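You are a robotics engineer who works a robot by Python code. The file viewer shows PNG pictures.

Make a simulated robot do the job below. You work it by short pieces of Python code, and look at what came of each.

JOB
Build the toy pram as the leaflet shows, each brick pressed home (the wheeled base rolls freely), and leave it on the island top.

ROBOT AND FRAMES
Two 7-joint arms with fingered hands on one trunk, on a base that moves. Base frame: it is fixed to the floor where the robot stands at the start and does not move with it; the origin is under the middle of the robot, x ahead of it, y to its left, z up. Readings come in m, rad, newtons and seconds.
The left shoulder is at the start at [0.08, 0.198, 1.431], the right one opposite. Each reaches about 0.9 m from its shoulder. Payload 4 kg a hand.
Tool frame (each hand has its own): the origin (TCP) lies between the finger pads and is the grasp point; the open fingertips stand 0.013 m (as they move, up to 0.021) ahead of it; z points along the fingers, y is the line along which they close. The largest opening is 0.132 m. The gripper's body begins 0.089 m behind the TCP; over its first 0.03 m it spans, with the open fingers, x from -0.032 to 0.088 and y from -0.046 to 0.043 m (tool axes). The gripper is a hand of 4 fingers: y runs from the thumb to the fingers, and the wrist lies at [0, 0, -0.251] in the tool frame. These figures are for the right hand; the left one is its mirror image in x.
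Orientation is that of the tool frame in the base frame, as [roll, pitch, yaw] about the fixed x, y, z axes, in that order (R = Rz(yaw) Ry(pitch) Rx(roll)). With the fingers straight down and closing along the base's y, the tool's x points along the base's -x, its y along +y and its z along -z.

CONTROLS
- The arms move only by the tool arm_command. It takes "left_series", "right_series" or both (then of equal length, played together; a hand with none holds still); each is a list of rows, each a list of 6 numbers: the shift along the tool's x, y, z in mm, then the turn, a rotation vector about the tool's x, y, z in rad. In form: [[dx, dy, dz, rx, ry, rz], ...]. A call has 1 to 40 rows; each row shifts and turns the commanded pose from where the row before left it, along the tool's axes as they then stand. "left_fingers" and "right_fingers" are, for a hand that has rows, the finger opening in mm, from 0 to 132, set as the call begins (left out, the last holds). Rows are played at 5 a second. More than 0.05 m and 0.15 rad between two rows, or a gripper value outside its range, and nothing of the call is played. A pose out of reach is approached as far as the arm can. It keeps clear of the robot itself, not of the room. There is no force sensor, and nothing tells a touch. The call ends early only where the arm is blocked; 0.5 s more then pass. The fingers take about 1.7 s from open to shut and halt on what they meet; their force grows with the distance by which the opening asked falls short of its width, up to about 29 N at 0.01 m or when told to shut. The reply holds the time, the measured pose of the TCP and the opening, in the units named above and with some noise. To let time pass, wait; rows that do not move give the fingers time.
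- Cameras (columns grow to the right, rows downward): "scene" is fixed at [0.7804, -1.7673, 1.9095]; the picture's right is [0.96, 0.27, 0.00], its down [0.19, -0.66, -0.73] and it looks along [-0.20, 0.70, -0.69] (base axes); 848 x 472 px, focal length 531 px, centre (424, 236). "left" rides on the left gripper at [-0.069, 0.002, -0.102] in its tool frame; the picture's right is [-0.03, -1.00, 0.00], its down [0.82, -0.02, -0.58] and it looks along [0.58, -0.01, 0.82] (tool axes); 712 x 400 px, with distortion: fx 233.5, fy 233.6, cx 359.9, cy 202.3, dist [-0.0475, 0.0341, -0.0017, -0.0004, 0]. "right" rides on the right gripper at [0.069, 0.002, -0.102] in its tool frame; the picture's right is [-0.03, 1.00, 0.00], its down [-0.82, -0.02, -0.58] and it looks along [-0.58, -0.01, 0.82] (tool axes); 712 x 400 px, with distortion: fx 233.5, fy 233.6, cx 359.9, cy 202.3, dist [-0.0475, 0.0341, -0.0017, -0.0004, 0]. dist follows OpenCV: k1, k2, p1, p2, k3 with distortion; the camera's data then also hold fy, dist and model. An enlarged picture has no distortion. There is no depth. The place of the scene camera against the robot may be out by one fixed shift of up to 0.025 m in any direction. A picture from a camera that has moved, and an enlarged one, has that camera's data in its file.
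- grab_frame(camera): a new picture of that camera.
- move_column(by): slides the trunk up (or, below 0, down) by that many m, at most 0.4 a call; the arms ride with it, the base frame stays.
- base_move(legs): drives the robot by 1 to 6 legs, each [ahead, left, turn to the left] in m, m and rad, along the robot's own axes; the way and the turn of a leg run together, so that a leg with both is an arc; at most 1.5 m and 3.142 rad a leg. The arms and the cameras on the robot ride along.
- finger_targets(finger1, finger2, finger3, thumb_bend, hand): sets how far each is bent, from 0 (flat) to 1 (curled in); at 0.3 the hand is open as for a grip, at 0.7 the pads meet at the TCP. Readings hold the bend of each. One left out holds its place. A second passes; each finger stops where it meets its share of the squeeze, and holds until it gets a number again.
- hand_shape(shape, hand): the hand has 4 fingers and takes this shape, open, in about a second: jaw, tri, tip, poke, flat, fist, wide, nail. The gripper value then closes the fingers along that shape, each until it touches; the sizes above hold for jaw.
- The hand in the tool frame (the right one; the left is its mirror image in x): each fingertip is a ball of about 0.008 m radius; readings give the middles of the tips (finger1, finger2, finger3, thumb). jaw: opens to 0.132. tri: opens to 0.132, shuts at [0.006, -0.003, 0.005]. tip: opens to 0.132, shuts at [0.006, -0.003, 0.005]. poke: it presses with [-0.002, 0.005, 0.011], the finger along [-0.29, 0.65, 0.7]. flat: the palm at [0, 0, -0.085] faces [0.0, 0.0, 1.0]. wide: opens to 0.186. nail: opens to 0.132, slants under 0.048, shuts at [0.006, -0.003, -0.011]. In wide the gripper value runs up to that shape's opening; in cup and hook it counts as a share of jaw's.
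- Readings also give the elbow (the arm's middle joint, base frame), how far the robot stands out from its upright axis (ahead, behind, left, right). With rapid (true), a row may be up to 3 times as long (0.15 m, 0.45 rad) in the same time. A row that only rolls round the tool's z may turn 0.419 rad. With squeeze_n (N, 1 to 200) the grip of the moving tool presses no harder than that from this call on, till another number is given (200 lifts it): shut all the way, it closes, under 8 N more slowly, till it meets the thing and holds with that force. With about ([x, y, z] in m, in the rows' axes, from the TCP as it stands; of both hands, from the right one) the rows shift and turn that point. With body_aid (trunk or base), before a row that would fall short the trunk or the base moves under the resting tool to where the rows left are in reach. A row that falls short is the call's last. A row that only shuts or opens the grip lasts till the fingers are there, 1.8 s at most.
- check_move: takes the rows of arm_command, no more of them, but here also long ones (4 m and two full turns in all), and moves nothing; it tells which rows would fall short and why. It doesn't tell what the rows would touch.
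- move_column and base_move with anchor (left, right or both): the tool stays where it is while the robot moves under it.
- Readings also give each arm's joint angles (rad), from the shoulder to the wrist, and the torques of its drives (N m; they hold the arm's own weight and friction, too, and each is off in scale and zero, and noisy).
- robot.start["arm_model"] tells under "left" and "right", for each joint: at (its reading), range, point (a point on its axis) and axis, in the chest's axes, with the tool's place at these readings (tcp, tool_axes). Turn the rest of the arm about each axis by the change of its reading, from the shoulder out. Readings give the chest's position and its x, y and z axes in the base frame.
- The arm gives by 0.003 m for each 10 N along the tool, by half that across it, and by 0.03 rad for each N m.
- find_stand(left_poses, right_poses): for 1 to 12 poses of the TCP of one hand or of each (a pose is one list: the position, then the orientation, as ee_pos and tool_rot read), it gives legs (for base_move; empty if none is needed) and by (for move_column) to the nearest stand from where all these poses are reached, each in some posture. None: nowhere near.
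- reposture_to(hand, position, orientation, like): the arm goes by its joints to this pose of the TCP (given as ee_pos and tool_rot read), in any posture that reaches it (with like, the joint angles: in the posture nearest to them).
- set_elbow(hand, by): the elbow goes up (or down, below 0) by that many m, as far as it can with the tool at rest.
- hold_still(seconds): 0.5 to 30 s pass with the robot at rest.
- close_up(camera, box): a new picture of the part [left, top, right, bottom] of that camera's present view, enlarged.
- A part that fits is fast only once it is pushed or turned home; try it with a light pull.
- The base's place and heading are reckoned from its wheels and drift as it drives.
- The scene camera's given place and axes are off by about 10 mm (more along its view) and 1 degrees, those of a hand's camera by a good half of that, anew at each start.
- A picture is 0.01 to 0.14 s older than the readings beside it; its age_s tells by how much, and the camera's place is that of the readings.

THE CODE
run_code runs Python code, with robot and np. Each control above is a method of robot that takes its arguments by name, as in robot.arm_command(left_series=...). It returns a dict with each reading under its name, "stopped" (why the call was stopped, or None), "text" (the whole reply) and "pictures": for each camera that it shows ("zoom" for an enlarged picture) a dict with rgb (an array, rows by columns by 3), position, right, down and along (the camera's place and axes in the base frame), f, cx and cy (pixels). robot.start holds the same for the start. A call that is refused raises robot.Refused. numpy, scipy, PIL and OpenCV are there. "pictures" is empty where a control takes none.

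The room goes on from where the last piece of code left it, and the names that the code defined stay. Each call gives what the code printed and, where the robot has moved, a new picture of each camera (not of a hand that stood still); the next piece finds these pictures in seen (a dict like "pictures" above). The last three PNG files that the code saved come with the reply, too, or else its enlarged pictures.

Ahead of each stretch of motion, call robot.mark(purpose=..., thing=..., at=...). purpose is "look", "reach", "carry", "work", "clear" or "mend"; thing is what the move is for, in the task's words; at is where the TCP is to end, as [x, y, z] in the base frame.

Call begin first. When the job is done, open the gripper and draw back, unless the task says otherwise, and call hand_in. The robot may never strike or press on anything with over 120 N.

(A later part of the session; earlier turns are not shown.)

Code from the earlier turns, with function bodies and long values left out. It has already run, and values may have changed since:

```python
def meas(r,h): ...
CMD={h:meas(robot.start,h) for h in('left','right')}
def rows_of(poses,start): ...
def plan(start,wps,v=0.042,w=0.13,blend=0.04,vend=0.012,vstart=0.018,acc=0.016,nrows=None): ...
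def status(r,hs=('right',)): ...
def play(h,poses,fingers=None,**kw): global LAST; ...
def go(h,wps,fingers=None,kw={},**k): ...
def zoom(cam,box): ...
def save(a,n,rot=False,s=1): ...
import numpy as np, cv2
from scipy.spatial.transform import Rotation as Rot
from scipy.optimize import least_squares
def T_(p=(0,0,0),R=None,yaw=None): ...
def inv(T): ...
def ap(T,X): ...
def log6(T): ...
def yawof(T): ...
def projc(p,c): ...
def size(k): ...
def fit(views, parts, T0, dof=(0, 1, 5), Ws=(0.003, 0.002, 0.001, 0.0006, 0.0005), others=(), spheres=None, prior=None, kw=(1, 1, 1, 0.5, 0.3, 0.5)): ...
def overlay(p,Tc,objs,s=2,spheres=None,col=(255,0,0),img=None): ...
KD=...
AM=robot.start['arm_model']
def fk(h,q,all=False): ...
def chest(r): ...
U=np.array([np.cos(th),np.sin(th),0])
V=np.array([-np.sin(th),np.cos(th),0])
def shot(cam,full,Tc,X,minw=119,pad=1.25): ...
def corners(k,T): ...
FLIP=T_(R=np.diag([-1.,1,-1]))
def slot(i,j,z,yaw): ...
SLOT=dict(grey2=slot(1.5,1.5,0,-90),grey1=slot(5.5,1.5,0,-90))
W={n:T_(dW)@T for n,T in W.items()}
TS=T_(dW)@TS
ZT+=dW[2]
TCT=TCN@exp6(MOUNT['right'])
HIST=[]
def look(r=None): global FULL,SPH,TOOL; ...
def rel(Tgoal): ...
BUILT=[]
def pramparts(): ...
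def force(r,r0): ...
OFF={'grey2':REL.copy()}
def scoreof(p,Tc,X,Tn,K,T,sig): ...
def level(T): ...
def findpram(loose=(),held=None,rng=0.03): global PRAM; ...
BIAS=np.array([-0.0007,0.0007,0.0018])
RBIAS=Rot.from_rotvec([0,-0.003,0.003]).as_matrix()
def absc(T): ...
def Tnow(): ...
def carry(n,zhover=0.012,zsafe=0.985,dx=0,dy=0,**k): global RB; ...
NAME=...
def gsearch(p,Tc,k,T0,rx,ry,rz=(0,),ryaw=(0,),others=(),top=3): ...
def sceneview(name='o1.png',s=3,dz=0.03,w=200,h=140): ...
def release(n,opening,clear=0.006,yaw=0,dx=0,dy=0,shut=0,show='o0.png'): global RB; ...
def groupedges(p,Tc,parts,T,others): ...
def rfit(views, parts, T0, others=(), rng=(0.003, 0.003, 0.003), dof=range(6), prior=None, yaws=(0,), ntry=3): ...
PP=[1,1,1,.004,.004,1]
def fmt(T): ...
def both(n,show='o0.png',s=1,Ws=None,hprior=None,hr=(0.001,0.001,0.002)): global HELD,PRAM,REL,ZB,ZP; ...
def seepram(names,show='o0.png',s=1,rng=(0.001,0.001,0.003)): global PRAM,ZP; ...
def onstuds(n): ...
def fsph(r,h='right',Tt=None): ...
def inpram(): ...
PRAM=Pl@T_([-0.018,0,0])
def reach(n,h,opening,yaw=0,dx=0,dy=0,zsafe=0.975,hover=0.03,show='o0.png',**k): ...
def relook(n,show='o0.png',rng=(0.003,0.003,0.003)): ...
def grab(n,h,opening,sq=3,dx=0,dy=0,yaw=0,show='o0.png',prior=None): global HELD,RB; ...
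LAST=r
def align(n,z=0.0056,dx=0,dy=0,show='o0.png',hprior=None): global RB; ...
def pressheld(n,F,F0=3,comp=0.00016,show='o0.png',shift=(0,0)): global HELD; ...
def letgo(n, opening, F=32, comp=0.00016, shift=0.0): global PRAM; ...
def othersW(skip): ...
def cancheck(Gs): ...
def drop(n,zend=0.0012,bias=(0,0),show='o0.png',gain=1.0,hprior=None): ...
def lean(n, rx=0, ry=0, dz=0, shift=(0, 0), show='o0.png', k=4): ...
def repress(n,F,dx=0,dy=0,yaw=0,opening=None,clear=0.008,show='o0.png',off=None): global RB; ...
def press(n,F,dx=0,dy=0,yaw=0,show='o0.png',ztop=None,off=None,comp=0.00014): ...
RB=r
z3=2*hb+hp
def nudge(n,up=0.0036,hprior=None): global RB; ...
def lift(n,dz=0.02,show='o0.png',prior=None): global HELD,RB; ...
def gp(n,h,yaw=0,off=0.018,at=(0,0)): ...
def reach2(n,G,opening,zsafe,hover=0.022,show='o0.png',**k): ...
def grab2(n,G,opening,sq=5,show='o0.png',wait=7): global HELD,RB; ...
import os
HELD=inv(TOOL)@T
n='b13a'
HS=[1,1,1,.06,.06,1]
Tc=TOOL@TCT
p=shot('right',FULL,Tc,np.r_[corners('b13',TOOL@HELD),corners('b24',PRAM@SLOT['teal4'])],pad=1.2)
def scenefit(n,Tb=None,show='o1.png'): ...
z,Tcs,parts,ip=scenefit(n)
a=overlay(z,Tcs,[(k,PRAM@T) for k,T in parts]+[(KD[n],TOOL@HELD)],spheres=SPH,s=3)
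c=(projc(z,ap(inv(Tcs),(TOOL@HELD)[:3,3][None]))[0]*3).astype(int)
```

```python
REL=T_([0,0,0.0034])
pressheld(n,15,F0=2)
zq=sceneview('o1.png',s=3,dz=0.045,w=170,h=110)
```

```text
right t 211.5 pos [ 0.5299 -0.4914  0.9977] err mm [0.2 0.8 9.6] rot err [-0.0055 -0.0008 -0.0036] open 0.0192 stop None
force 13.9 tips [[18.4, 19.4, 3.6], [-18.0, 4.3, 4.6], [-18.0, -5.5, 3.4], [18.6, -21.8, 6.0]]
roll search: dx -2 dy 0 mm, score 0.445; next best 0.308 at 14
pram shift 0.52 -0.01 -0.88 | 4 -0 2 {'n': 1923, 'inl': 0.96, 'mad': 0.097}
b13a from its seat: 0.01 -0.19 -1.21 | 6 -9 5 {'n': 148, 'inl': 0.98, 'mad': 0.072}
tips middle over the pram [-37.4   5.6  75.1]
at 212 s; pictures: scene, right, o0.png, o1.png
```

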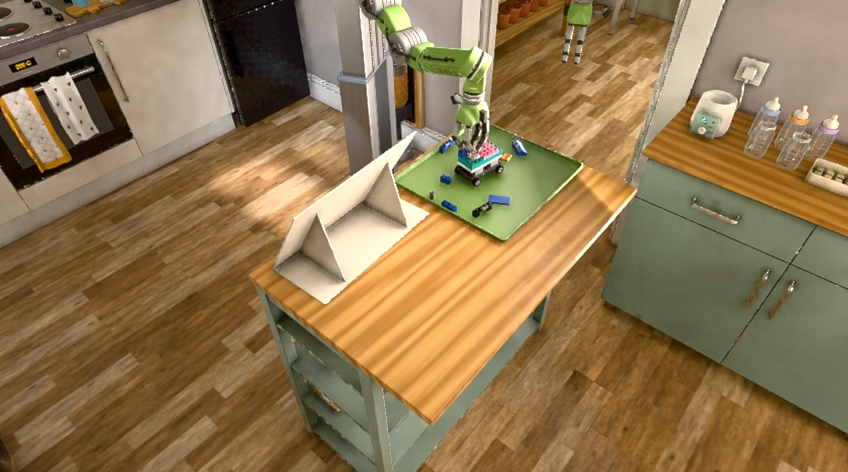

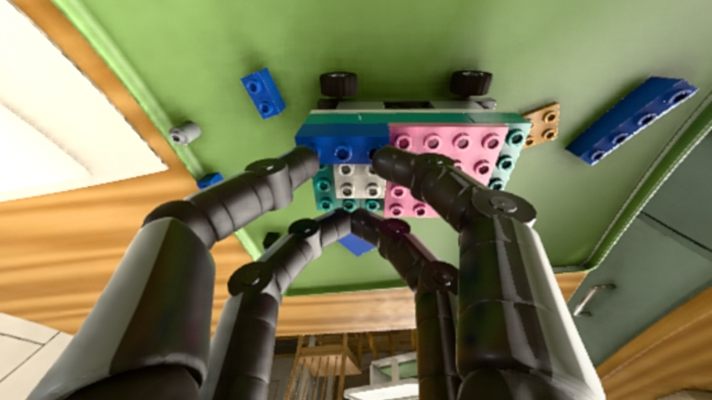

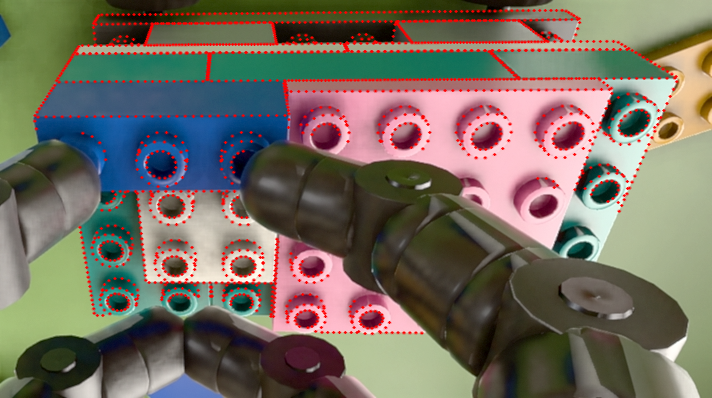

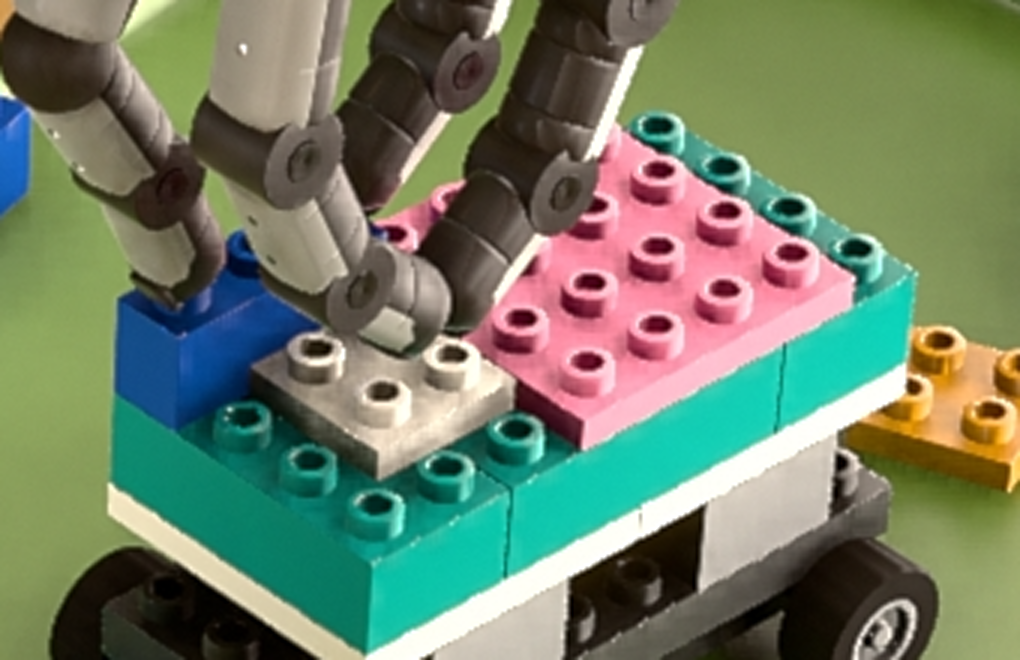

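```python
fs=sorted(os.listdir('/workdir/runs'));print(fs[-20:])
import re
def key(f):
    m=re.findall(r'\d+',f);return int(m[0]) if m else 0
fs=sorted(fs,key=key)
for f in fs[-20:-9]:
    pth='/workdir/runs/'+f
    if os.path.isfile(pth):print('##',f);print(open(pth).read()[:1500])
```

```text
['start0']
at 212 s; pictures: none, as the robot has not moved
```

```python
for d,_,f in os.walk('/workdir/runs'):print(d,len(f),sorted(f)[-8:])
print(len(HIST))
import linecache
ks=[k for k in linecache.cache if 'site-packages' not in k and 'lib/python' not in k];print(ks[-30:])
```

```text
/workdir/runs 0 []
/workdir/runs/start0 22 ['s8.png', 's9.png', 'sf.png', 'st.png', 'sz0.png', 'sz1.png', 'sz2.png', 'top.png']
/workdir/runs/start0/.link 1533 ['out94', 'out95', 'out96', 'out97', 'out98', 'out99', 'pid', 'up']
/workdir/runs/start0/.shown 264 ['112_0.jpg', '112_0.png', '112_1.jpg', '112_1.png', '113_0.jpg', '113_0.png', '113_1.jpg', '113_1.png']
/workdir/runs/start0/pics 1336 ['663_zoom.json', '663_zoom.png', '664_left.json', '664_left.png', '664_right.json', '664_right.png', '664_scene.json', '664_scene.png']
111
['code86', 'code87', 'code88', 'code89', 'code90', 'code91', 'code92', 'code93', 'code94', 'code95', 'code96', 'code97', 'code98', 'code99', 'code100', 'code101', 'code102', 'code103', 'code104', 'code105', 'code106', 'code107', 'code108', 'code109', 'code110', 'code111', 'code112', 'code113', 'code114', 'code115']
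at 212 s; pictures: none, as the robot has not moved
```

```python
def fingers_at(G,opening,far=None):
    y=opening/2000+0.008;yf=y if far is None else far/2000+0.008
    r={'right_fingertips':[[0.018,y,0.005],[-0.018,yf,0.005],[-0.018,-yf,0.005],[0.018,-y,0.005]]}
    S=fsph(r,Tt=G)
    pal=[[*ap(G,[x,yy,z]),0.012] for x in(-0.023,0,0.023) for yy in(-0.034,0,0.034) for z in(-0.097,-0.115)]+[[*ap(G,[x,yy,-0.103]),0.014] for x in(0.05,0.074) for yy in(-0.015,0.015)]
    return np.r_[S,pal]
def clear(G,opening,skip=(),P=None,far=None,top=4):
    S=fingers_at(G,opening,far);P=level(PRAM) if P is None else P;out=[]
    obs=[(m,KD[m],W[m]) for m in W if m not in skip and m!='base']+[(m,k,P@T) for m,(k,T) in zip(['base']+BUILT,pramparts()) if m not in skip]
    for m,k,T in obs:
        L,Wd,H=size(k);lo=np.array([-L/2,-Wd/2,0]);hi=np.array([L/2,Wd/2,H+(0 if k=='tile' else 0.004)])
        if k=='base':lo=np.array([-L/2,-0.048,-0.022]);hi[1]=0.048
        x=ap(inv(T),S[:,:3]);d=np.linalg.norm(np.maximum(0,np.maximum(lo-x,x-hi)),axis=1)-S[:,3];out.append((round(float(d.min())*1000,1),m))
    w=ap(G,[0,0,-0.251]);print('clearance',sorted(out)[:top],'| wrist u v z',round(w@np.r_[U[:2],0],3),round(w@np.r_[V[:2],0],3),round(w[2],3))
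def grab3(n,G,pre,sq=6,show='o0.png',wait=6,prior=[1,1,1,.05,.05,1]):
    global RB,HELD
    RB=LAST
    r=go('right',[rel(G)],v=0.014,vend=0.003,vstart=0.008,acc=0.004,fingers=pre);print('tips',(np.array(r['right_fingertips'])*1000).round(1).tolist())
    r=play('right',[CMD['right']]*wait,fingers=0,squeeze_n=sq);print('force',force(r,RB),'tips',(np.array(r['right_fingertips'])*1000).round(1).tolist())
    look();Tc=TOOL@TCT;k=KD[n];p=shot('right',FULL,Tc,corners(k,W[n]),pad=1.5)
    T,info=rfit([(p,Tc)],[(k,np.eye(4))],W[n],dof=range(5 if k=='round' else 6),rng=(0.004,0.004,0.003),prior=prior)
    HELD=inv(TOOL)@T;print('held',fmt(T_(HELD[:3,3],HELD[:3,:3]@FLIP[:3,:3])),info)
    if show:save(overlay(p,Tc,[(k,T)],spheres=SPH,s=1),show)
G=gp('b12',0.0292,yaw=np.pi/2,off=0.018)
print(G[:3,3],np.degrees(yawof(G@FLIP)))
BUILT.append('b13a')
for sh in(0.0,0.015,0.022,0.028):
    print(sh);clear(G,18,['b12'],P=level(PRAM)@T_([sh,0,0]));clear(T_([0,0,0.022])@G,36,['b12'],P=level(PRAM)@T_([sh,0,0]))
inpram()
cancheck([T_([0,0,0.08])@G,G])
```

```text
[ 0.47186534 -0.51938783  0.91997959] 72.75911759785649
0.0
clearance [(-13.0, 'teal4'), (-13.0, 'w44a'), (-6.2, 'base'), (-0.8, 'w22')] | wrist u v z 0.641 -0.285 1.171
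clearance [(-13.0, 'teal4'), (-9.8, 'w44a'), (-2.2, 'w22'), (1.6, 'b13a')] | wrist u v z 0.641 -0.285 1.193
0.015
clearance [(-2.0, 'teal4'), (-1.3, 'w44a'), (5.8, 'b13a'), (6.5, 'base')] | wrist u v z 0.641 -0.285 1.171
clearance [(-1.9, 'teal4'), (3.3, 'w44a'), (7.1, 'b13a'), (12.8, 'w22')] | wrist u v z 0.641 -0.285 1.193
0.022
clearance [(5.0, 'teal4'), (5.7, 'w44a'), (11.2, 'b13a'), (12.8, 'base')] | wrist u v z 0.641 -0.285 1.171
clearance [(4.6, 'teal4'), (9.8, 'w44a'), (12.0, 'b13a'), (19.8, 'w22')] | wrist u v z 0.641 -0.285 1.193
0.028
clearance [(11.0, 'teal4'), (11.7, 'w44a'), (16.4, 'b13a'), (18.4, 'base')] | wrist u v z 0.641 -0.285 1.171
clearance [(10.4, 'teal4'), (15.5, 'w44a'), (16.9, 'b13a'), (25.4, 'base')] | wrist u v z 0.641 -0.285 1.193
round1 x 166..188 y 142..164 yaw 1
barch x -25..40 y 149..181 yaw 72
slope x 157..215 y -34..38 yaw 119
orange x 99..141 y -18..23 yaw -11
b12 x -121..-96 y 16..50 yaw -17
round2 x -200..-178 y -9..13 yaw -75
b13b x -197..-174 y -93..-44 yaw -25
tile x -79..-15 y -170..-101 yaw 5
karch x -153..-89 y -148..-131 yaw 55
every row is in reach
at 212 s; pictures: scene
```

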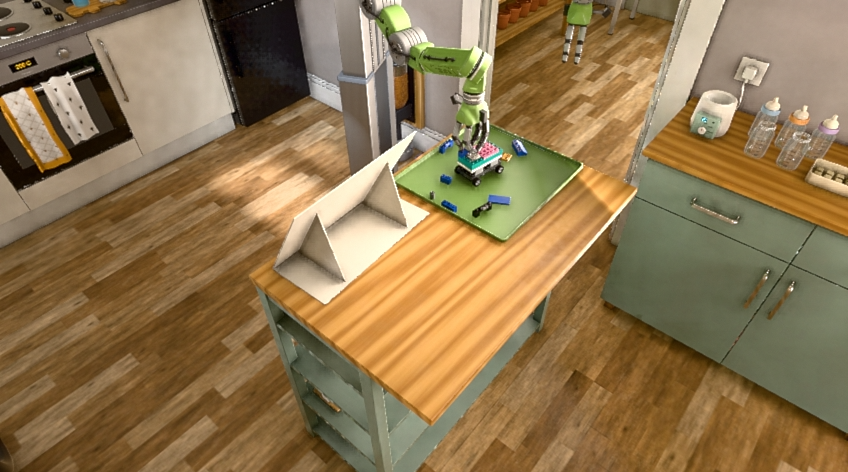

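```python
letgo('b13a',36,F=15,shift=0.027)
look();findpram(rng=0.02);OFF['b13a']=np.eye(4);seepram(['b13a'])
G=gp('b12',0.0292,yaw=np.pi/2,off=0.018);clear(G,18,['b12']);inpram()
```

```text
right t 212.8 pos [ 0.5439 -0.4681  0.9973] err mm [-2.1 -0.3  2.6] rot err [-0.0058  0.0006 -0.0037] open 0.0192 stop None
right t 213.9 pos [ 0.5442 -0.4674  0.9973] err mm [-1.8  0.4  2.6] rot err [-0.0058  0.0006 -0.0037] open 0.0367 stop None
roll search: dx -3 dy 0 mm, score 0.446; next best 0.302 at 13
pram shift -0.28 0.71 0.00 | 3 -1 -1 {'n': 2080, 'inl': 0.95, 'mad': 0.099}
b13a from its seat: 0.04 -0.12 -0.71 | 4 -6 3 {'n': 218, 'inl': 0.99, 'mad': 0.066}
tips middle over the pram [-31.5   5.6  74.4]
clearance [(6.7, 'teal4'), (7.4, 'w44a'), (13.1, 'b13a'), (14.4, 'base')] | wrist u v z 0.641 -0.285 1.171
round1 x 142..164 y 141..163 yaw 1
barch x -49..16 y 148..180 yaw 72
slope x 133..191 y -34..37 yaw 119
orange x 75..117 y -19..23 yaw -11
b12 x -144..-120 y 15..50 yaw -17
round2 x -224..-202 y -10..12 yaw -75
b13b x -220..-197 y -94..-45 yaw -25
tile x -103..-38 y -171..-101 yaw 5
karch x -177..-113 y -149..-132 yaw 55
at 214 s; pictures: scene, right, o0.png
```

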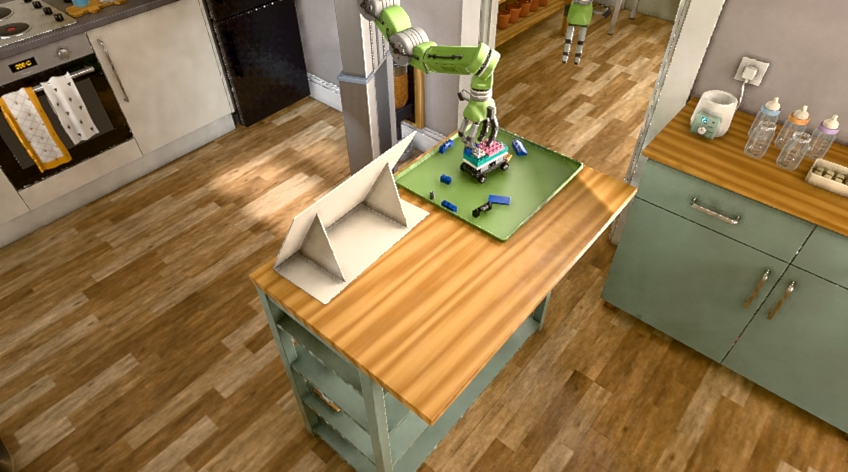

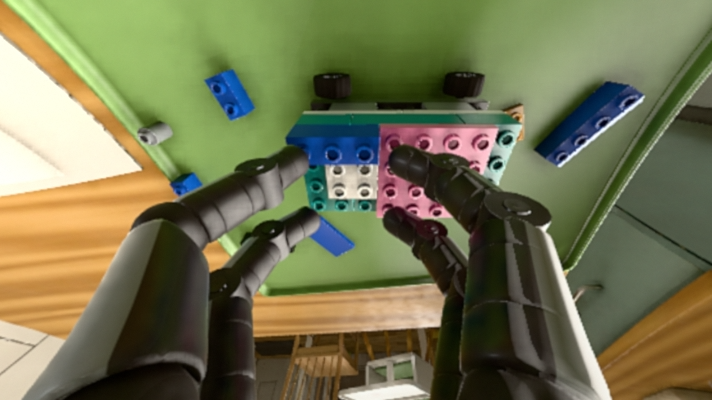

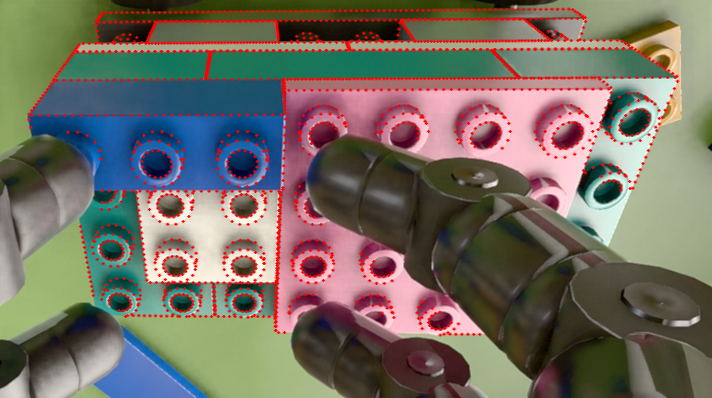

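```python
n='b12'
T=reach2(n,G,None,1.014,hover=0.024,w=0.14)
findpram(rng=0.01);clear(gp(n,0.0292,yaw=np.pi/2),17,[n])
```

```text
right t 216.6 pos [ 0.5    -0.4995  1.0221] err mm [27.4 20.6 79.9] rot err [-0.0028 -0.0231 -0.7344] open 0.0344 stop stopped in row 11 (right hand): the arm was blocked (arm near the robot's body); the commanded pose is now the measured one
b12 shift 0.82 -0.27 -4.64 | 0 0 14 {'n': 188, 'inl': 0.88, 'mad': 0.108} in tool [ 50.  -12.8 140.3]
roll search: dx -1 dy -2 mm, score 0.310; next best 0.180 at -8
clearance [(5.3, 'teal4'), (5.8, 'w44a'), (10.8, 'b13a'), (11.4, 'base')] | wrist u v z 0.642 -0.285 1.166
at 217 s; pictures: scene, right, o0.png
```

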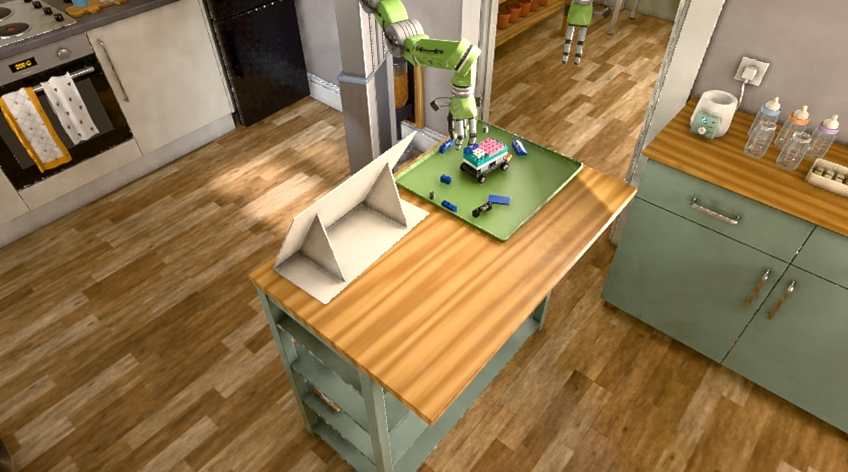

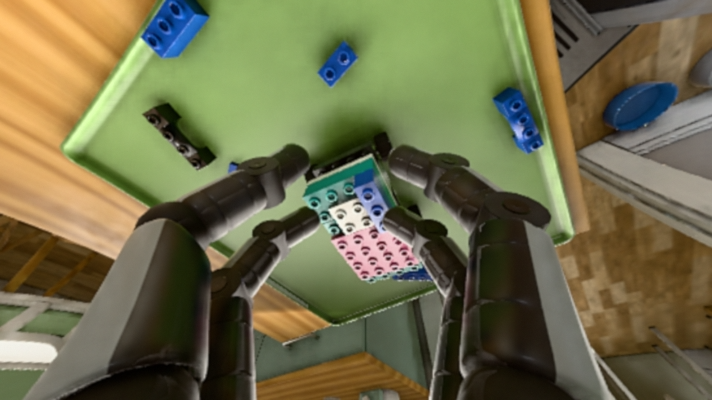

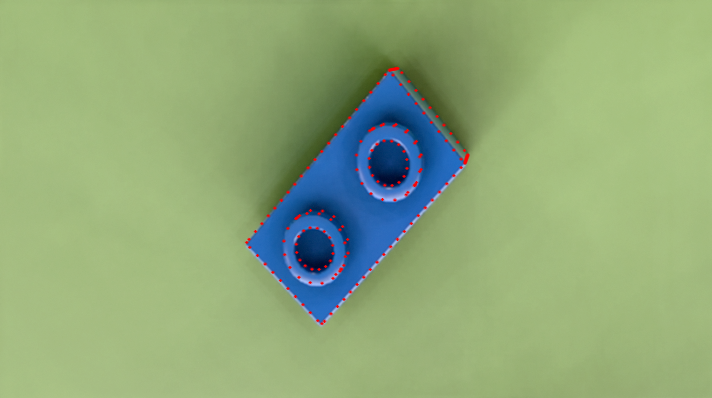

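```python
print(LAST['text'])
print(BIAS,Rot.from_matrix(RBIAS).as_rotvec())
CMD['right']=meas(LAST,'right')
W['b12'][2,3]=ZT
print([ (j['range']) for j in robot.start['arm_model']['right']['joints']] if 'joints' in robot.start['arm_model']['right'] else robot.start['arm_model']['right'])
zc=zoom('scene',[330,0,560,160]);save(zc,'o1.png',s=1.5)
```

```text
time_s: 216.6
left_ee_pos: [0.7621, -0.0953, 1.1487]
left_tool_rot: [3.141, -0.003, 3.141]
left_opening: 0.1318
left_shape: jaw
left_bend: [0.3, 0.3, 0.3, 0.3]
left_fingertips: [[-0.0176, 0.0742, 0.0056], [0.0181, 0.0744, 0.0035], [0.0183, -0.0732, 0.006], [-0.0185, -0.074, 0.0053]]
left_joint angles: [-0.393, 0.695, 0.668, 0.67, 1.937, 2.761, -2.382]
left_joint torques: [1.36, 20.21, 12.82, 6.39, 0.21, 0.16, -0.09]
left_elbow: [0.493, 0.0156, 1.2974]
right_ee_pos: [0.5, -0.4995, 1.0221]
right_tool_rot: [-3.125, 0.011, -2.609]
right_opening: 0.0344
right_shape: jaw
right_bend: [0.59, 0.59, 0.59, 0.6]
right_fingertips: [[0.0178, 0.0273, 0.0055], [-0.0183, 0.0256, 0.0056], [-0.0181, -0.0259, 0.005], [0.0186, -0.0273, 0.0058]]
right_joint angles: [0.712, -0.712, 1.566, 1.031, 2.26, 2.37, -0.56]
right_joint torques: [0.06, 5.87, 12.1, 6.5, -0.12, 0.11, 0.08]
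right_elbow: [0.2611, -0.2988, 1.2171]
right joints allow a turn about the tool's z of: [3.84, 0.0]
trunk travel left (down, up): [-0.836, 0.004]
robot x, y, heading: [0.155, -0.0788, 0.004]
stands out: [0.703, 0.275, 0.285, 0.494]
chest position: [0.156, -0.0766, 1.4257]
chest axes: [[1.0, 0.0005, -0.0024], [-0.0005, 1.0, 0.0011], [0.0024, -0.0011, 1.0]]
stopped in row 11 (right hand): the arm was blocked (arm near the robot's body); the commanded pose is now the measured one
[-0.0007  0.0007  0.0018] [ 0.    -0.003  0.003]
{'at': [0.77772, -0.69447, 0.8971, 1.79856, 2.02284, 2.66599, -0.32603], 'range': [[-1.8675, 1.8675], [-1.15192, 2.16421], [-0.45379, 1.65806], [0.03491, 2.56563], [-2.86234, 2.86234], [-2.86234, 2.86234], [-3.00197, 3.00197]], 'point': [[0.0769, -0.1961, 0.1005], [0.0771, -0.1962, 0.0005], [0.0008, -0.1209, -0.1288], [0.0504, -0.1695, -0.2859], [0.1243, -0.2423, -0.2777], [0.2585, -0.3746, -0.1907], [0.2587, -0.3746, -0.2607]], 'axis': [[0.002, -0.0009, -1.0], [-0.7016, -0.7125, -0.0007], [-0.7016, -0.7125, -0.0007], [-0.7016, -0.7125, -0.0007], [0.6467, -0.6372, 0.4192], [0.8219, -0.2779, -0.4973], [0.0032, -0.001, -1.0]], 'slides': [False, False, False, False, False, False, False], 'tcp': [0.2593, -0.3748, -0.4421], 'tool_axes': [[-1.0, 0.0, -0.0032], [0.0, 1.0, -0.001], [0.0032, -0.001, -1.0]]}
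at 217 s; pictures: o1.png
```

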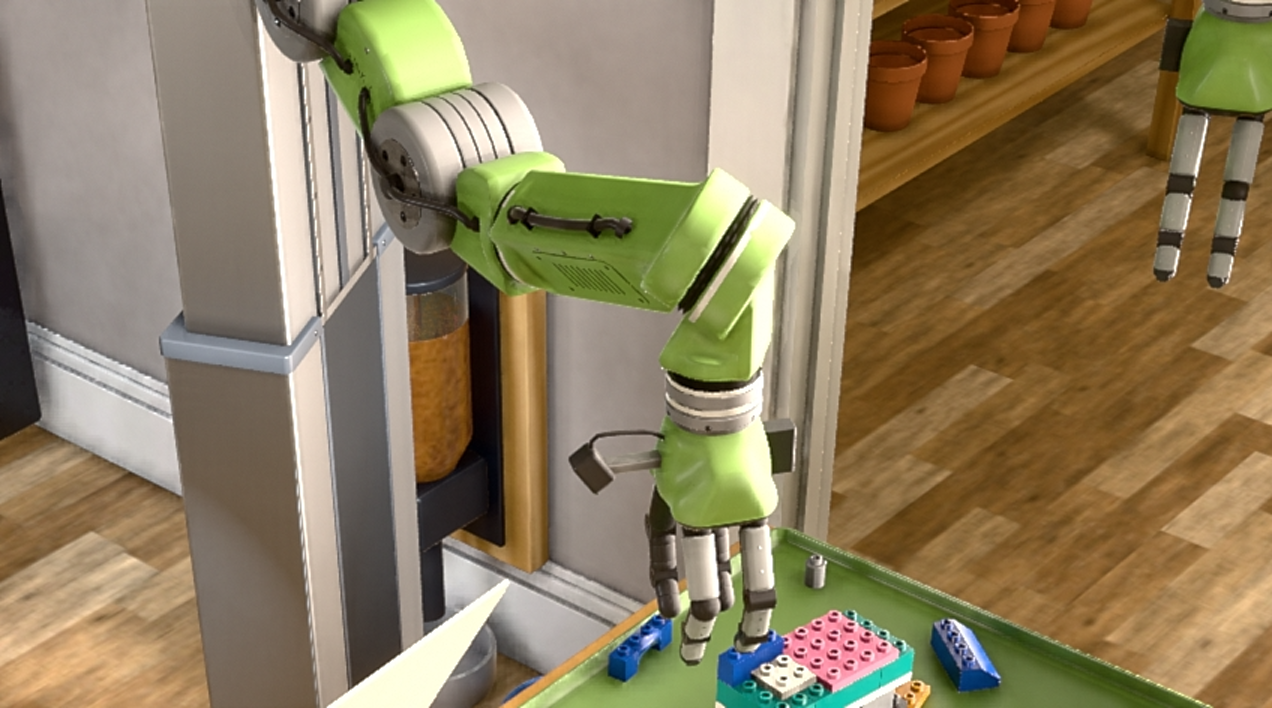

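```python
G=gp('b12',0.0292,yaw=np.pi/2);Gh=T_([0,0,0.024])@G;A=Tnow()
Gm=T_([Gh[0,3],Gh[1,3],1.005],Gh[:3,:3])
cancheck([Gm,Gh])
def chk(wps,**k):
    r=robot.check_move(right_series=rows_of(plan(CMD['right'],wps,**k),CMD['right']));print(r['text'].split('right fingertips')[0]);return r
r=chk([absc(Gm),absc(Gh)],blend=0.015,w=0.14,vend=0.008,vstart=0.012)
Ch=chest(LAST);q0=np.array(LAST['right_joint angles']);Tg=fk('right',q0)
def ik(Tg,q2,q0):
    f=lambda x:(lambda e:np.r_[e[:3],e[3:]*0.2])(log6(inv(Tg)@fk('right',np.r_[x[0],q2,x[1:]])))
    s=least_squares(f,np.r_[q0[0],q0[2:]]);return np.r_[s.x[0],q2,s.x[1:]],s.cost
for q2 in(-0.71,-0.6,-0.5,-0.4,-0.3,-0.2,-0.1,0,0.1):
    q,c=ik(Tg,q2,q0);pts=ap(Ch,fk('right',q,True)[1]);print(q.round(2),'%.1e'%c,'hub',pts[2].round(3),'elbow',pts[3].round(3))
```

```text
every row is in reach

every row is in reach

[ 0.71 -0.71  1.56  1.03  2.26  2.37 -0.56] 7.1e-23 hub [ 0.15  -0.201  1.298] elbow [ 0.264 -0.299  1.215]
[ 0.71 -0.6   1.36  1.21  2.13  2.54 -0.69] 1.2e-15 hub [ 0.161 -0.211  1.287] elbow [ 0.269 -0.303  1.19 ]
[ 0.71 -0.5   1.18  1.36  2.    2.7  -0.82] 5.3e-21 hub [ 0.172 -0.22   1.278] elbow [ 0.273 -0.307  1.17 ]
[ 0.71 -0.4   1.01  1.49  1.79  2.92 -1.02] 1.7e-26 hub [ 0.184 -0.23   1.271] elbow [ 0.278 -0.312  1.154]
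[ 0.71 -0.3   0.81  1.63  1.58  3.14 -1.24] 3.1e-05 hub [ 0.196 -0.24   1.265] elbow [ 0.282 -0.314  1.136]
[ 0.71 -0.2   0.58  1.79  1.58  3.14 -1.24] 1.7e-04 hub [ 0.208 -0.251  1.261] elbow [ 0.281 -0.314  1.119]
[ 0.71 -0.1   0.35  1.96  1.58  3.14 -1.24] 3.3e-04 hub [ 0.22  -0.262  1.259] elbow [ 0.278 -0.312  1.105]
[ 0.71  0.    0.12  2.12  1.58  3.14 -1.24] 4.6e-04 hub [ 0.233 -0.273  1.258] elbow [ 0.275 -0.309  1.095]
[ 0.71  0.1  -0.1   2.25  1.58  3.14 -1.24] 5.3e-04 hub [ 0.246 -0.284  1.259] elbow [ 0.273 -0.307  1.091]
at 217 s; pictures: scene
```

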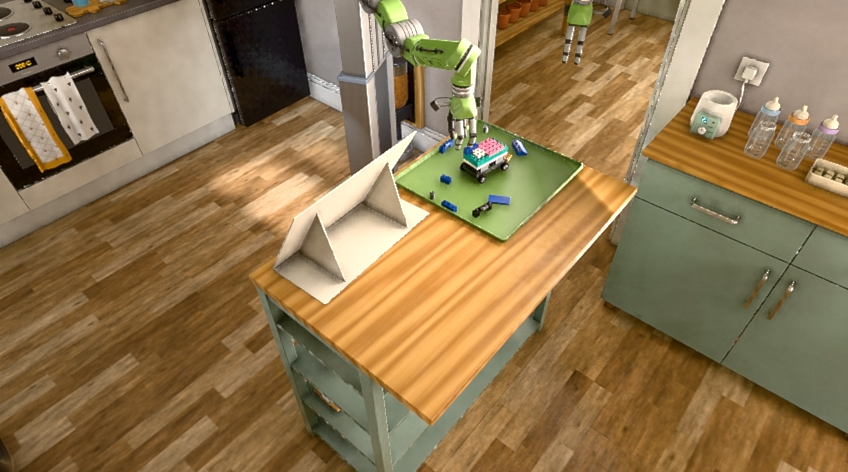

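```python
robot.mark(purpose='reach',thing=NAME['b12'],at=G[:3,3].tolist())
r=go('right',[absc(Gm),absc(Gh)],blend=0.015,w=0.13,vend=0.008,vstart=0.012)
print(r['right_joint angles'],r['right_elbow'])
if r['stopped']:CMD['right']=meas(r,'right')
look();T=relook('b12');findpram(rng=0.01);clear(gp('b12',0.0292,yaw=np.pi/2),17,['b12'])
```

```text
right t 217.7 pos [ 0.4939 -0.5037  1.0168] err mm [20.9 16.8 74.6] rot err [ 0.0029 -0.0209 -0.6069] open 0.0344 stop stopped in row 4 (right hand): the arm was blocked (arm near the robot's body); the commanded pose is now the measured one
[0.731, -0.71, 1.564, 1.035, 2.251, 2.386, -0.73] [0.2635, -0.2996, 1.2086]
b12 shift -1.54 -0.45 -2.67 | 0 0 11 {'n': 218, 'inl': 0.96, 'mad': 0.092} in tool [ 45.4  -6.7 133.5]
roll search: dx -1 dy 2 mm, score 0.365; next best 0.236 at 14
clearance [(4.8, 'teal4'), (5.6, 'w44a'), (10.6, 'b13a'), (12.0, 'base')] | wrist u v z 0.64 -0.286 1.168
at 218 s; pictures: scene, right, o0.png
```

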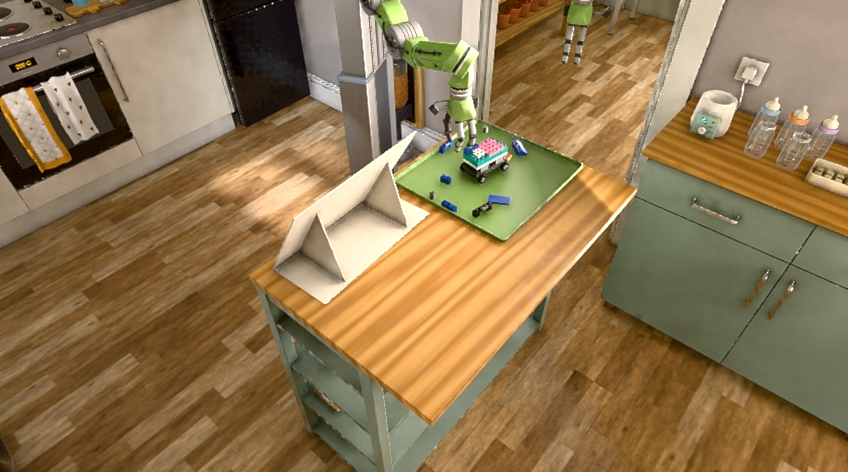

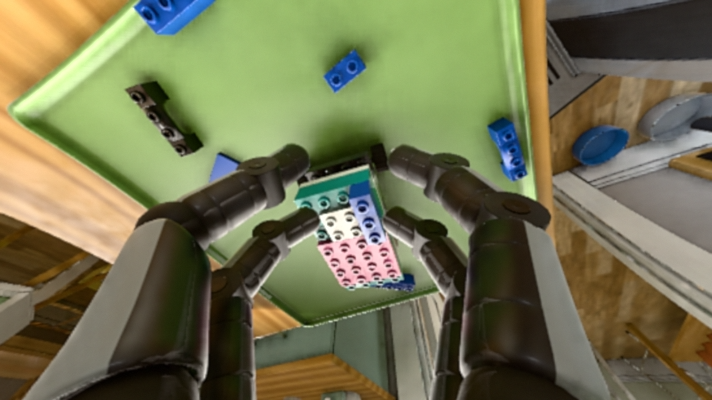

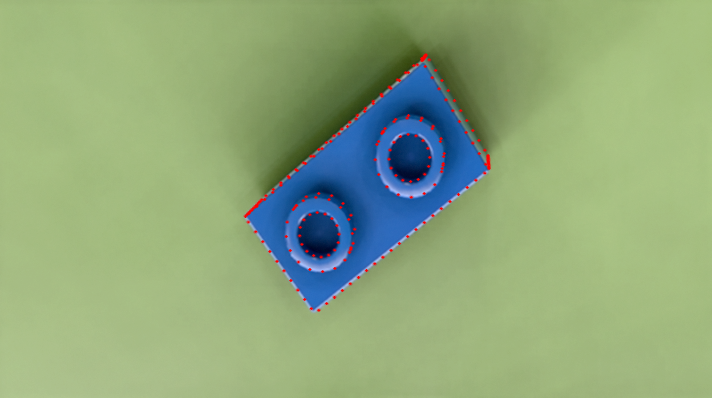

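```python
W['b12'][2,3]=ZT
rngs=np.array(AM['right']['range'])
def feas(p,base=(0,0),dz=0):
    C=T_([0.157+base[0],-0.077+base[1],1.432+dz]);Tg=inv(C)@T_(p,yaw=0)@FLIP;out=[]
    d=Tg[:2,3]-[0.077,-0.196];q=np.array([np.arctan2(-d[1],d[0]),0,0.8,1.0,2.3,2.2,0.])
    for q2 in np.arange(-0.65,1.3,0.1):
        f=lambda x:(lambda e:np.r_[e[:3],e[3:]*0.2])(log6(inv(Tg)@fk('right',np.r_[x[0],q2,x[1:]])))
        ii=[0,2,3,4,5,6];lo=rngs[ii,0]+0.02;hi=rngs[ii,1]-0.02;lo[3]=1.6;lo[4]=0.5
        s=least_squares(f,np.clip(q[ii],lo+1e-3,hi-1e-3),bounds=(lo,hi),max_nfev=40)
        if s.cost<1e-8:out.append(round(q2,2))
    return (min(out),max(out)) if out else None
Pm=level(PRAM)@T_([-0.025,0,0])
pts={'b12 over':[0.472,-0.519,1.015],'barch low':[0.421,-0.369,0.92],'barch up':[0.44,-0.38,1.02],'hood top':list(ap(Pm,[-0.035,0,0.135])),'tile':[0.64,-0.58,0.90],'b13b':[0.508,-0.659,0.92],'karch':[0.603,-0.645,0.92],'round1':[0.525,-0.235,0.91],'slope':[0.656,-0.311,0.92],'handle top':list(ap(Pm,[0.056,0,0.12]))}
for base in[(0,0),(-0.05,0),(-0.08,0.0),(-0.06,0.04)]:
    print(base,{k:feas(p,base) for k,p in pts.items()})
```

```text
(0, 0) {'b12 over': (np.float64(-0.65), np.float64(-0.45)), 'barch low': (np.float64(-0.65), np.float64(-0.25)), 'barch up': None, 'hood top': (np.float64(-0.55), np.float64(-0.45)), 'tile': (np.float64(0.35), np.float64(0.75)), 'b13b': (np.float64(0.05), np.float64(0.55)), 'karch': (np.float64(0.35), np.float64(0.75)), 'round1': (np.float64(-0.65), np.float64(0.05)), 'slope': (np.float64(-0.25), np.float64(0.45)), 'handle top': (np.float64(-0.55), np.float64(-0.35))}
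(-0.05, 0) {'b12 over': (np.float64(-0.55), np.float64(-0.25)), 'barch low': (np.float64(-0.65), np.float64(-0.05)), 'barch up': None, 'hood top': (np.float64(-0.35), np.float64(-0.25)), 'tile': (np.float64(0.65), np.float64(0.85)), 'b13b': (np.float64(0.25), np.float64(0.65)), 'karch': (np.float64(0.65), np.float64(0.95)), 'round1': (np.float64(-0.65), np.float64(0.15)), 'slope': (np.float64(0.05), np.float64(0.55)), 'handle top': (np.float64(-0.25), np.float64(-0.15))}
(-0.08, 0.0) {'b12 over': (np.float64(-0.45), np.float64(-0.15)), 'barch low': (np.float64(-0.65), np.float64(0.05)), 'barch up': (np.float64(-0.65), np.float64(-0.65)), 'hood top': (np.float64(-0.15), np.float64(-0.05)), 'tile': (np.float64(0.95), np.float64(1.05)), 'b13b': (np.float64(0.35), np.float64(0.75)), 'karch': (np.float64(0.95), np.float64(1.05)), 'round1': (np.float64(-0.55), np.float64(0.25)), 'slope': (np.float64(0.25), np.float64(0.65)), 'handle top': (np.float64(-0.15), np.float64(0.05))}
(-0.06, 0.04) {'b12 over': (np.float64(-0.35), np.float64(-0.05)), 'barch low': (np.float64(-0.65), np.float64(0.05)), 'barch up': (np.float64(-0.65), np.float64(-0.65)), 'hood top': (np.float64(-0.15), np.float64(-0.05)), 'tile': (np.float64(1.05), np.float64(1.15)), 'b13b': (np.float64(0.55), np.float64(0.85)), 'karch': None, 'round1': (np.float64(-0.65), np.float64(0.25)), 'slope': (np.float64(0.15), np.float64(0.65)), 'handle top': (np.float64(-0.15), np.float64(0.05))}
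at 218 s; pictures: none, as the robot has not moved
```

```python
robot.mark(purpose='mend',thing=NAME['b12'],at=TOOL[:3,3].tolist())
r=robot.base_move(legs=[[-0.06,0,0]],anchor='right');LAST=r
print(r['text'])
CMD['right']=meas(r,'right');CMD['left']=meas(r,'left')
P0=level(PRAM);look()
parts=pramparts();Tc=TOOL@TCT
findpram(rng=0.01)
ZP=shot('right',FULL,Tc,np.concatenate([corners(kk,PRAM@T) for kk,T in parts]),pad=1.06)
P2,ip=rfit([(ZP,Tc)],parts,level(PRAM),rng=(0.004,0.004,0.003),prior=PP);print('pram',fmt(inv(P0)@P2),ip);PRAM=P2
T=relook('b12',rng=(0.005,0.005,0.003))
```

```text
time_s: 219.8
left_ee_pos: [0.703, -0.0965, 1.1475]
left_tool_rot: [3.141, -0.004, 3.141]
left_opening: 0.1318
left_shape: jaw
left_bend: [0.3, 0.3, 0.3, 0.3]
left_fingertips: [[-0.0176, 0.0742, 0.0056], [0.0181, 0.0744, 0.0035], [0.0183, -0.0732, 0.006], [-0.0185, -0.074, 0.0053]]
left_joint angles: [-0.391, 0.695, 0.691, 0.653, 1.923, 2.775, -2.396]
left_joint torques: [0.68, 20.78, 12.69, 6.66, 0.21, 0.23, -0.06]
left_elbow: [0.4363, 0.0151, 1.2942]
right_ee_pos: [0.4968, -0.5022, 1.0164]
right_tool_rot: [-3.133, 0.01, -2.469]
right_opening: 0.0344
right_shape: jaw
right_bend: [0.59, 0.59, 0.59, 0.6]
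right_fingertips: [[0.0178, 0.0273, 0.0055], [-0.0183, 0.0256, 0.0056], [-0.0181, -0.0259, 0.005], [0.0186, -0.0273, 0.0058]]
right_joint angles: [0.627, -0.456, 1.459, 0.885, 2.25, 2.386, -0.625]
right_joint torques: [0.38, 8.18, 12.41, 6.52, 0.01, 0.15, 0.06]
right_elbow: [0.2442, -0.3236, 1.2127]
trunk travel left (down, up): [-0.83, 0.01]
robot x, y, heading: [0.0925, -0.073, -0.003]
stands out: [0.704, 0.275, 0.285, 0.495]
chest position: [0.1002, -0.0768, 1.4201]
chest axes: [[1.0, -0.0005, -0.0036], [0.0005, 1.0, 0.0012], [0.0036, -0.0012, 1.0]]
roll search: dx 1 dy 0 mm, score 0.371; next best 0.228 at 13
pram 1.48 -0.38 -0.20 | 1 -0 1 {'n': 2573, 'inl': 0.77, 'mad': 0.149}
b12 shift 0.46 0.71 -3.50 | 0 0 -2 {'n': 218, 'inl': 0.91, 'mad': 0.097} in tool [ 46.9  -6.5 134. ]
at 220 s; pictures: scene, left, o0.png
```

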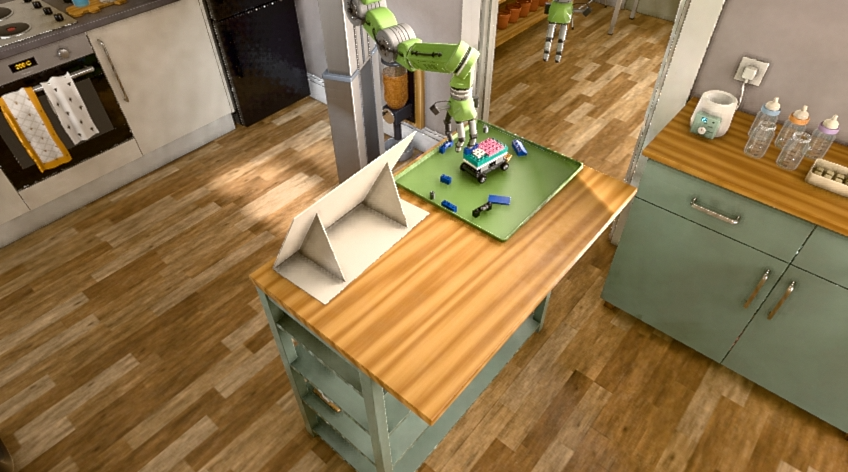

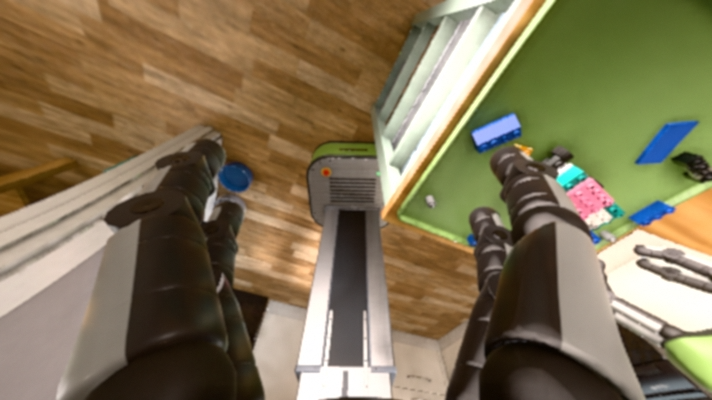

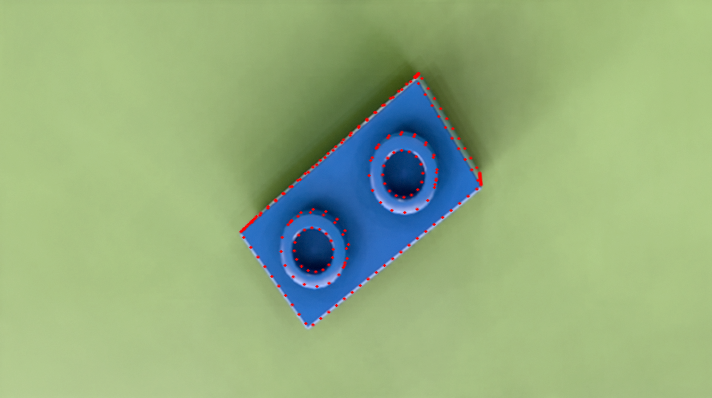

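```python
def play(h,poses,fingers=None,**kw):
    global LAST
    a={h+'_series':rows_of(poses,CMD[h])}
    if fingers is not None:a[h+'_fingers']=fingers
    r=robot.arm_command(**a,**kw);LAST=r;CMD[h]=poses[-1];status(r,(h,))
    if r['stopped']:
        CMD[h]=meas(r,h);raise RuntimeError(r['stopped'])
    return r
W['b12'][2,3]=ZT
G=gp('b12',0.0292,yaw=np.pi/2);Gh=T_([0,0,0.024])@G;Gm=T_([Gh[0,3],Gh[1,3],1.008],Gh[:3,:3]);clear(Gh,34,['b12'])
robot.mark(purpose='reach',thing=NAME['b12'],at=G[:3,3].tolist())
r=go('right',[absc(Gm),absc(Gh)],blend=0.015,w=0.13,vend=0.008,vstart=0.012,fingers=17)
print(r['right_joint angles'],r['right_elbow'])
look();T=relook('b12');print(T[2,3]-ZT);clear(gp('b12',0.0292,yaw=np.pi/2),17,['b12'])
```

```text
clearance [(5.8, 'teal4'), (11.4, 'w44a'), (11.6, 'b13a'), (20.4, 'w22')] | wrist u v z 0.641 -0.285 1.195
right t 222.4 pos [ 0.4702 -0.5195  0.9451] err mm [-1.7  0.4  2.9] rot err [ 0.0005 -0.0048 -0.0035] open 0.0164 stop None
[0.696, -0.471, 1.332, 0.869, 2.402, 2.142, -1.154] [0.231, -0.3176, 1.1858]
b12 shift -0.14 0.38 -1.96 | 0 0 -13 {'n': 191, 'inl': 0.94, 'mad': 0.065} in tool [17.3 -0.6 61.4]
-0.0019605778624852688
clearance [(5.7, 'teal4'), (6.5, 'w44a'), (11.4, 'b13a'), (13.0, 'base')] | wrist u v z 0.641 -0.285 1.169
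at 222 s; pictures: scene, right, o0.png
```

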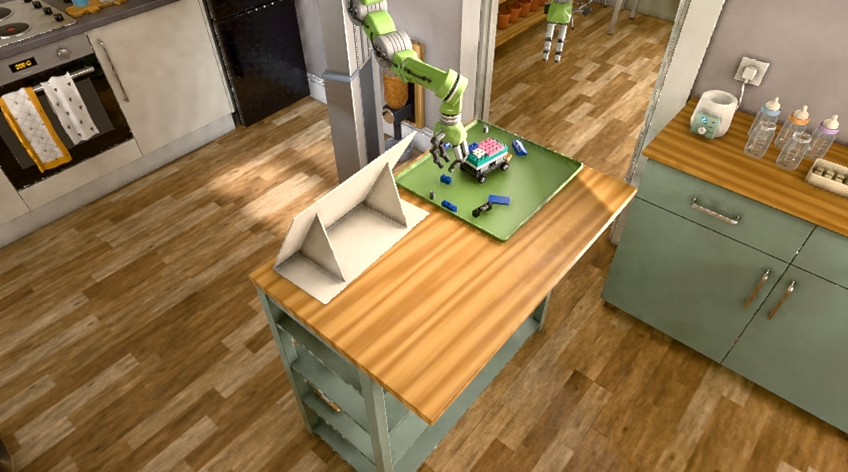

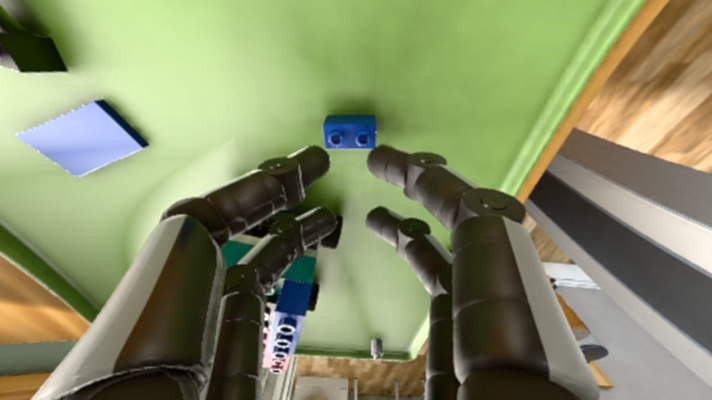

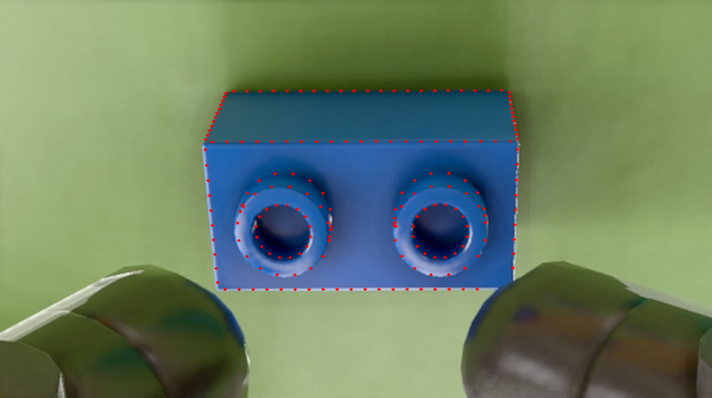

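```python
n='b12';SLOT[n]=slot(0,1.5,z3,-90)
grab3(n,gp(n,0.0298,yaw=np.pi/2,off=0.0175),None,sq=7,show='o1.png')
t=np.array(LAST['right_fingertips'])*1000
if 9<(t[0,1]-t[3,1])/2<14.5: ok=lift(n,0.016,prior=[1,1,1,.1,.1,1])
```

```text
right t 223.6 pos [ 0.4716 -0.5182  0.9193] err mm [-1.   1.6  3.8] rot err [ 0.0003 -0.0066  0.0032] open 0.0162 stop None
tips [[17.2, 16.7, 5.0], [-17.7, 17.3, 5.4], [-18.1, -15.6, 5.4], [18.2, -15.8, 4.8]]
right t 225.1 pos [ 0.4706 -0.5199  0.9217] err mm [-2.  -0.1  6.2] rot err [-0.0007 -0.0063  0.0022] open 0.0078 stop None
force 3.3 tips [[17.4, 14.7, 4.3], [-18.1, 6.5, 4.2], [-18.0, -5.9, 5.3], [18.1, -11.1, 4.3]]
held 16.96 -0.01 35.85 | -0 -1 1577 {'n': 101, 'inl': 1.0, 'mad': 0.035}
right t 226.2 pos [ 0.4711 -0.5211  0.9339] err mm [-1.5 -1.3  2.4] rot err [ 0.0022 -0.0071  0.0042] open 0.0078 stop None
tips [[17.4, 14.7, 4.3], [-18.1, 6.5, 4.2], [-18.0, -5.9, 5.3], [17.7, -12.7, 3.6]]
held True scores 0.72 / on the tray 0.51
held 16.56 -0.13 36.42 | -12 -4 1578 {'n': 112, 'inl': 1.0, 'mad': 0.027}
at 226 s; pictures: scene, right, o1.png, o0.png
```

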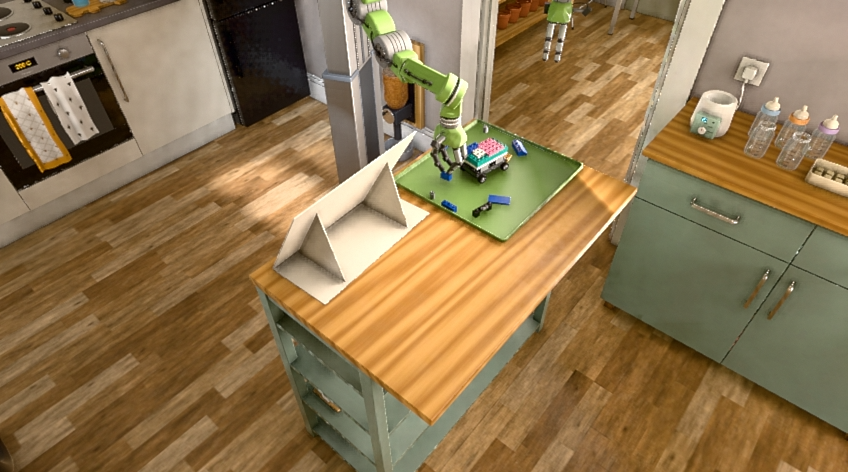

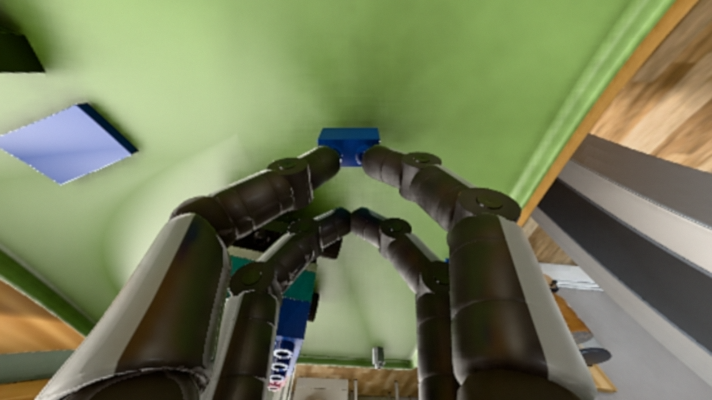

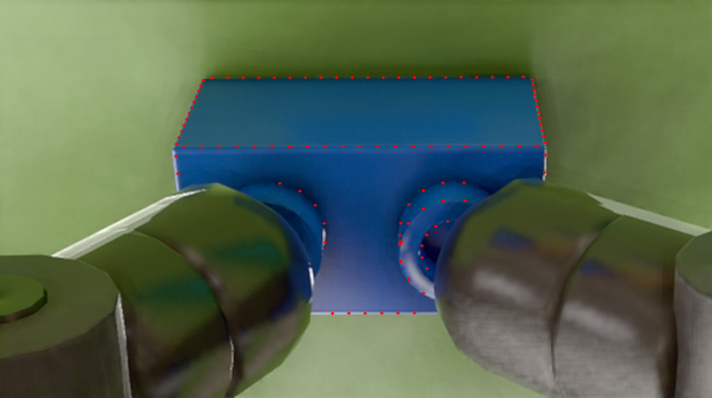

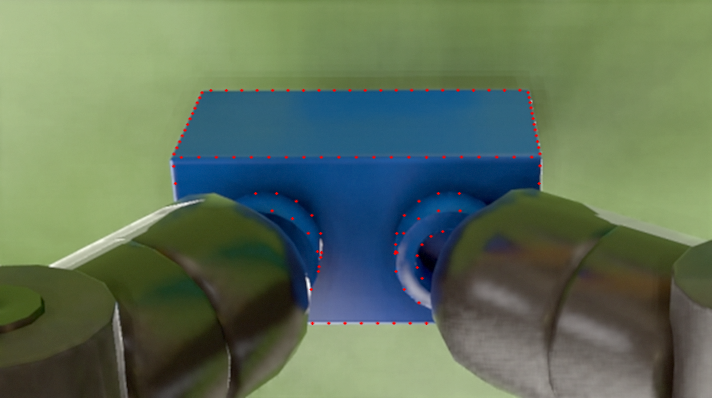

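```python
r=carry(n,zhover=0.013,zsafe=1.02,dx=0.005,dy=-0.002,v=0.03)
print(r['right_joint angles'])
del W[n];look();findpram(held=n,rng=0.02);both(n,hprior=HS,s=1.5)
zq=sceneview('o1.png',s=3,dz=0.045,w=170,h=110)
```

```text
right t 228.2 pos [ 0.547  -0.4832  1.0145] err mm [-1.5 -0.5  4.9] rot err [ 0.0052 -0.0022 -0.002 ] open 0.0078 stop None
tips [ 14.7   4.3   6.5   4.2  -5.9   5.3 -12.7   3.6]
[0.506, -0.251, 1.314, 0.803, 2.246, 2.367, -0.808]
roll search: dx 0 dy 0 mm, score 0.393; next best 0.162 at -7
pram shift -0.25 0.66 1.49 | -1 -3 -2 {'n': 1253, 'inl': 0.88, 'mad': 0.103}
held 16.66 0.12 35.78 | -24 -6 1574 {'n': 113, 'inl': 0.99, 'mad': 0.029}
b12 from its seat: 5.63 -2.34 15.12 | 11 10 3
at 228 s; pictures: scene, right, o0.png, o1.png
```

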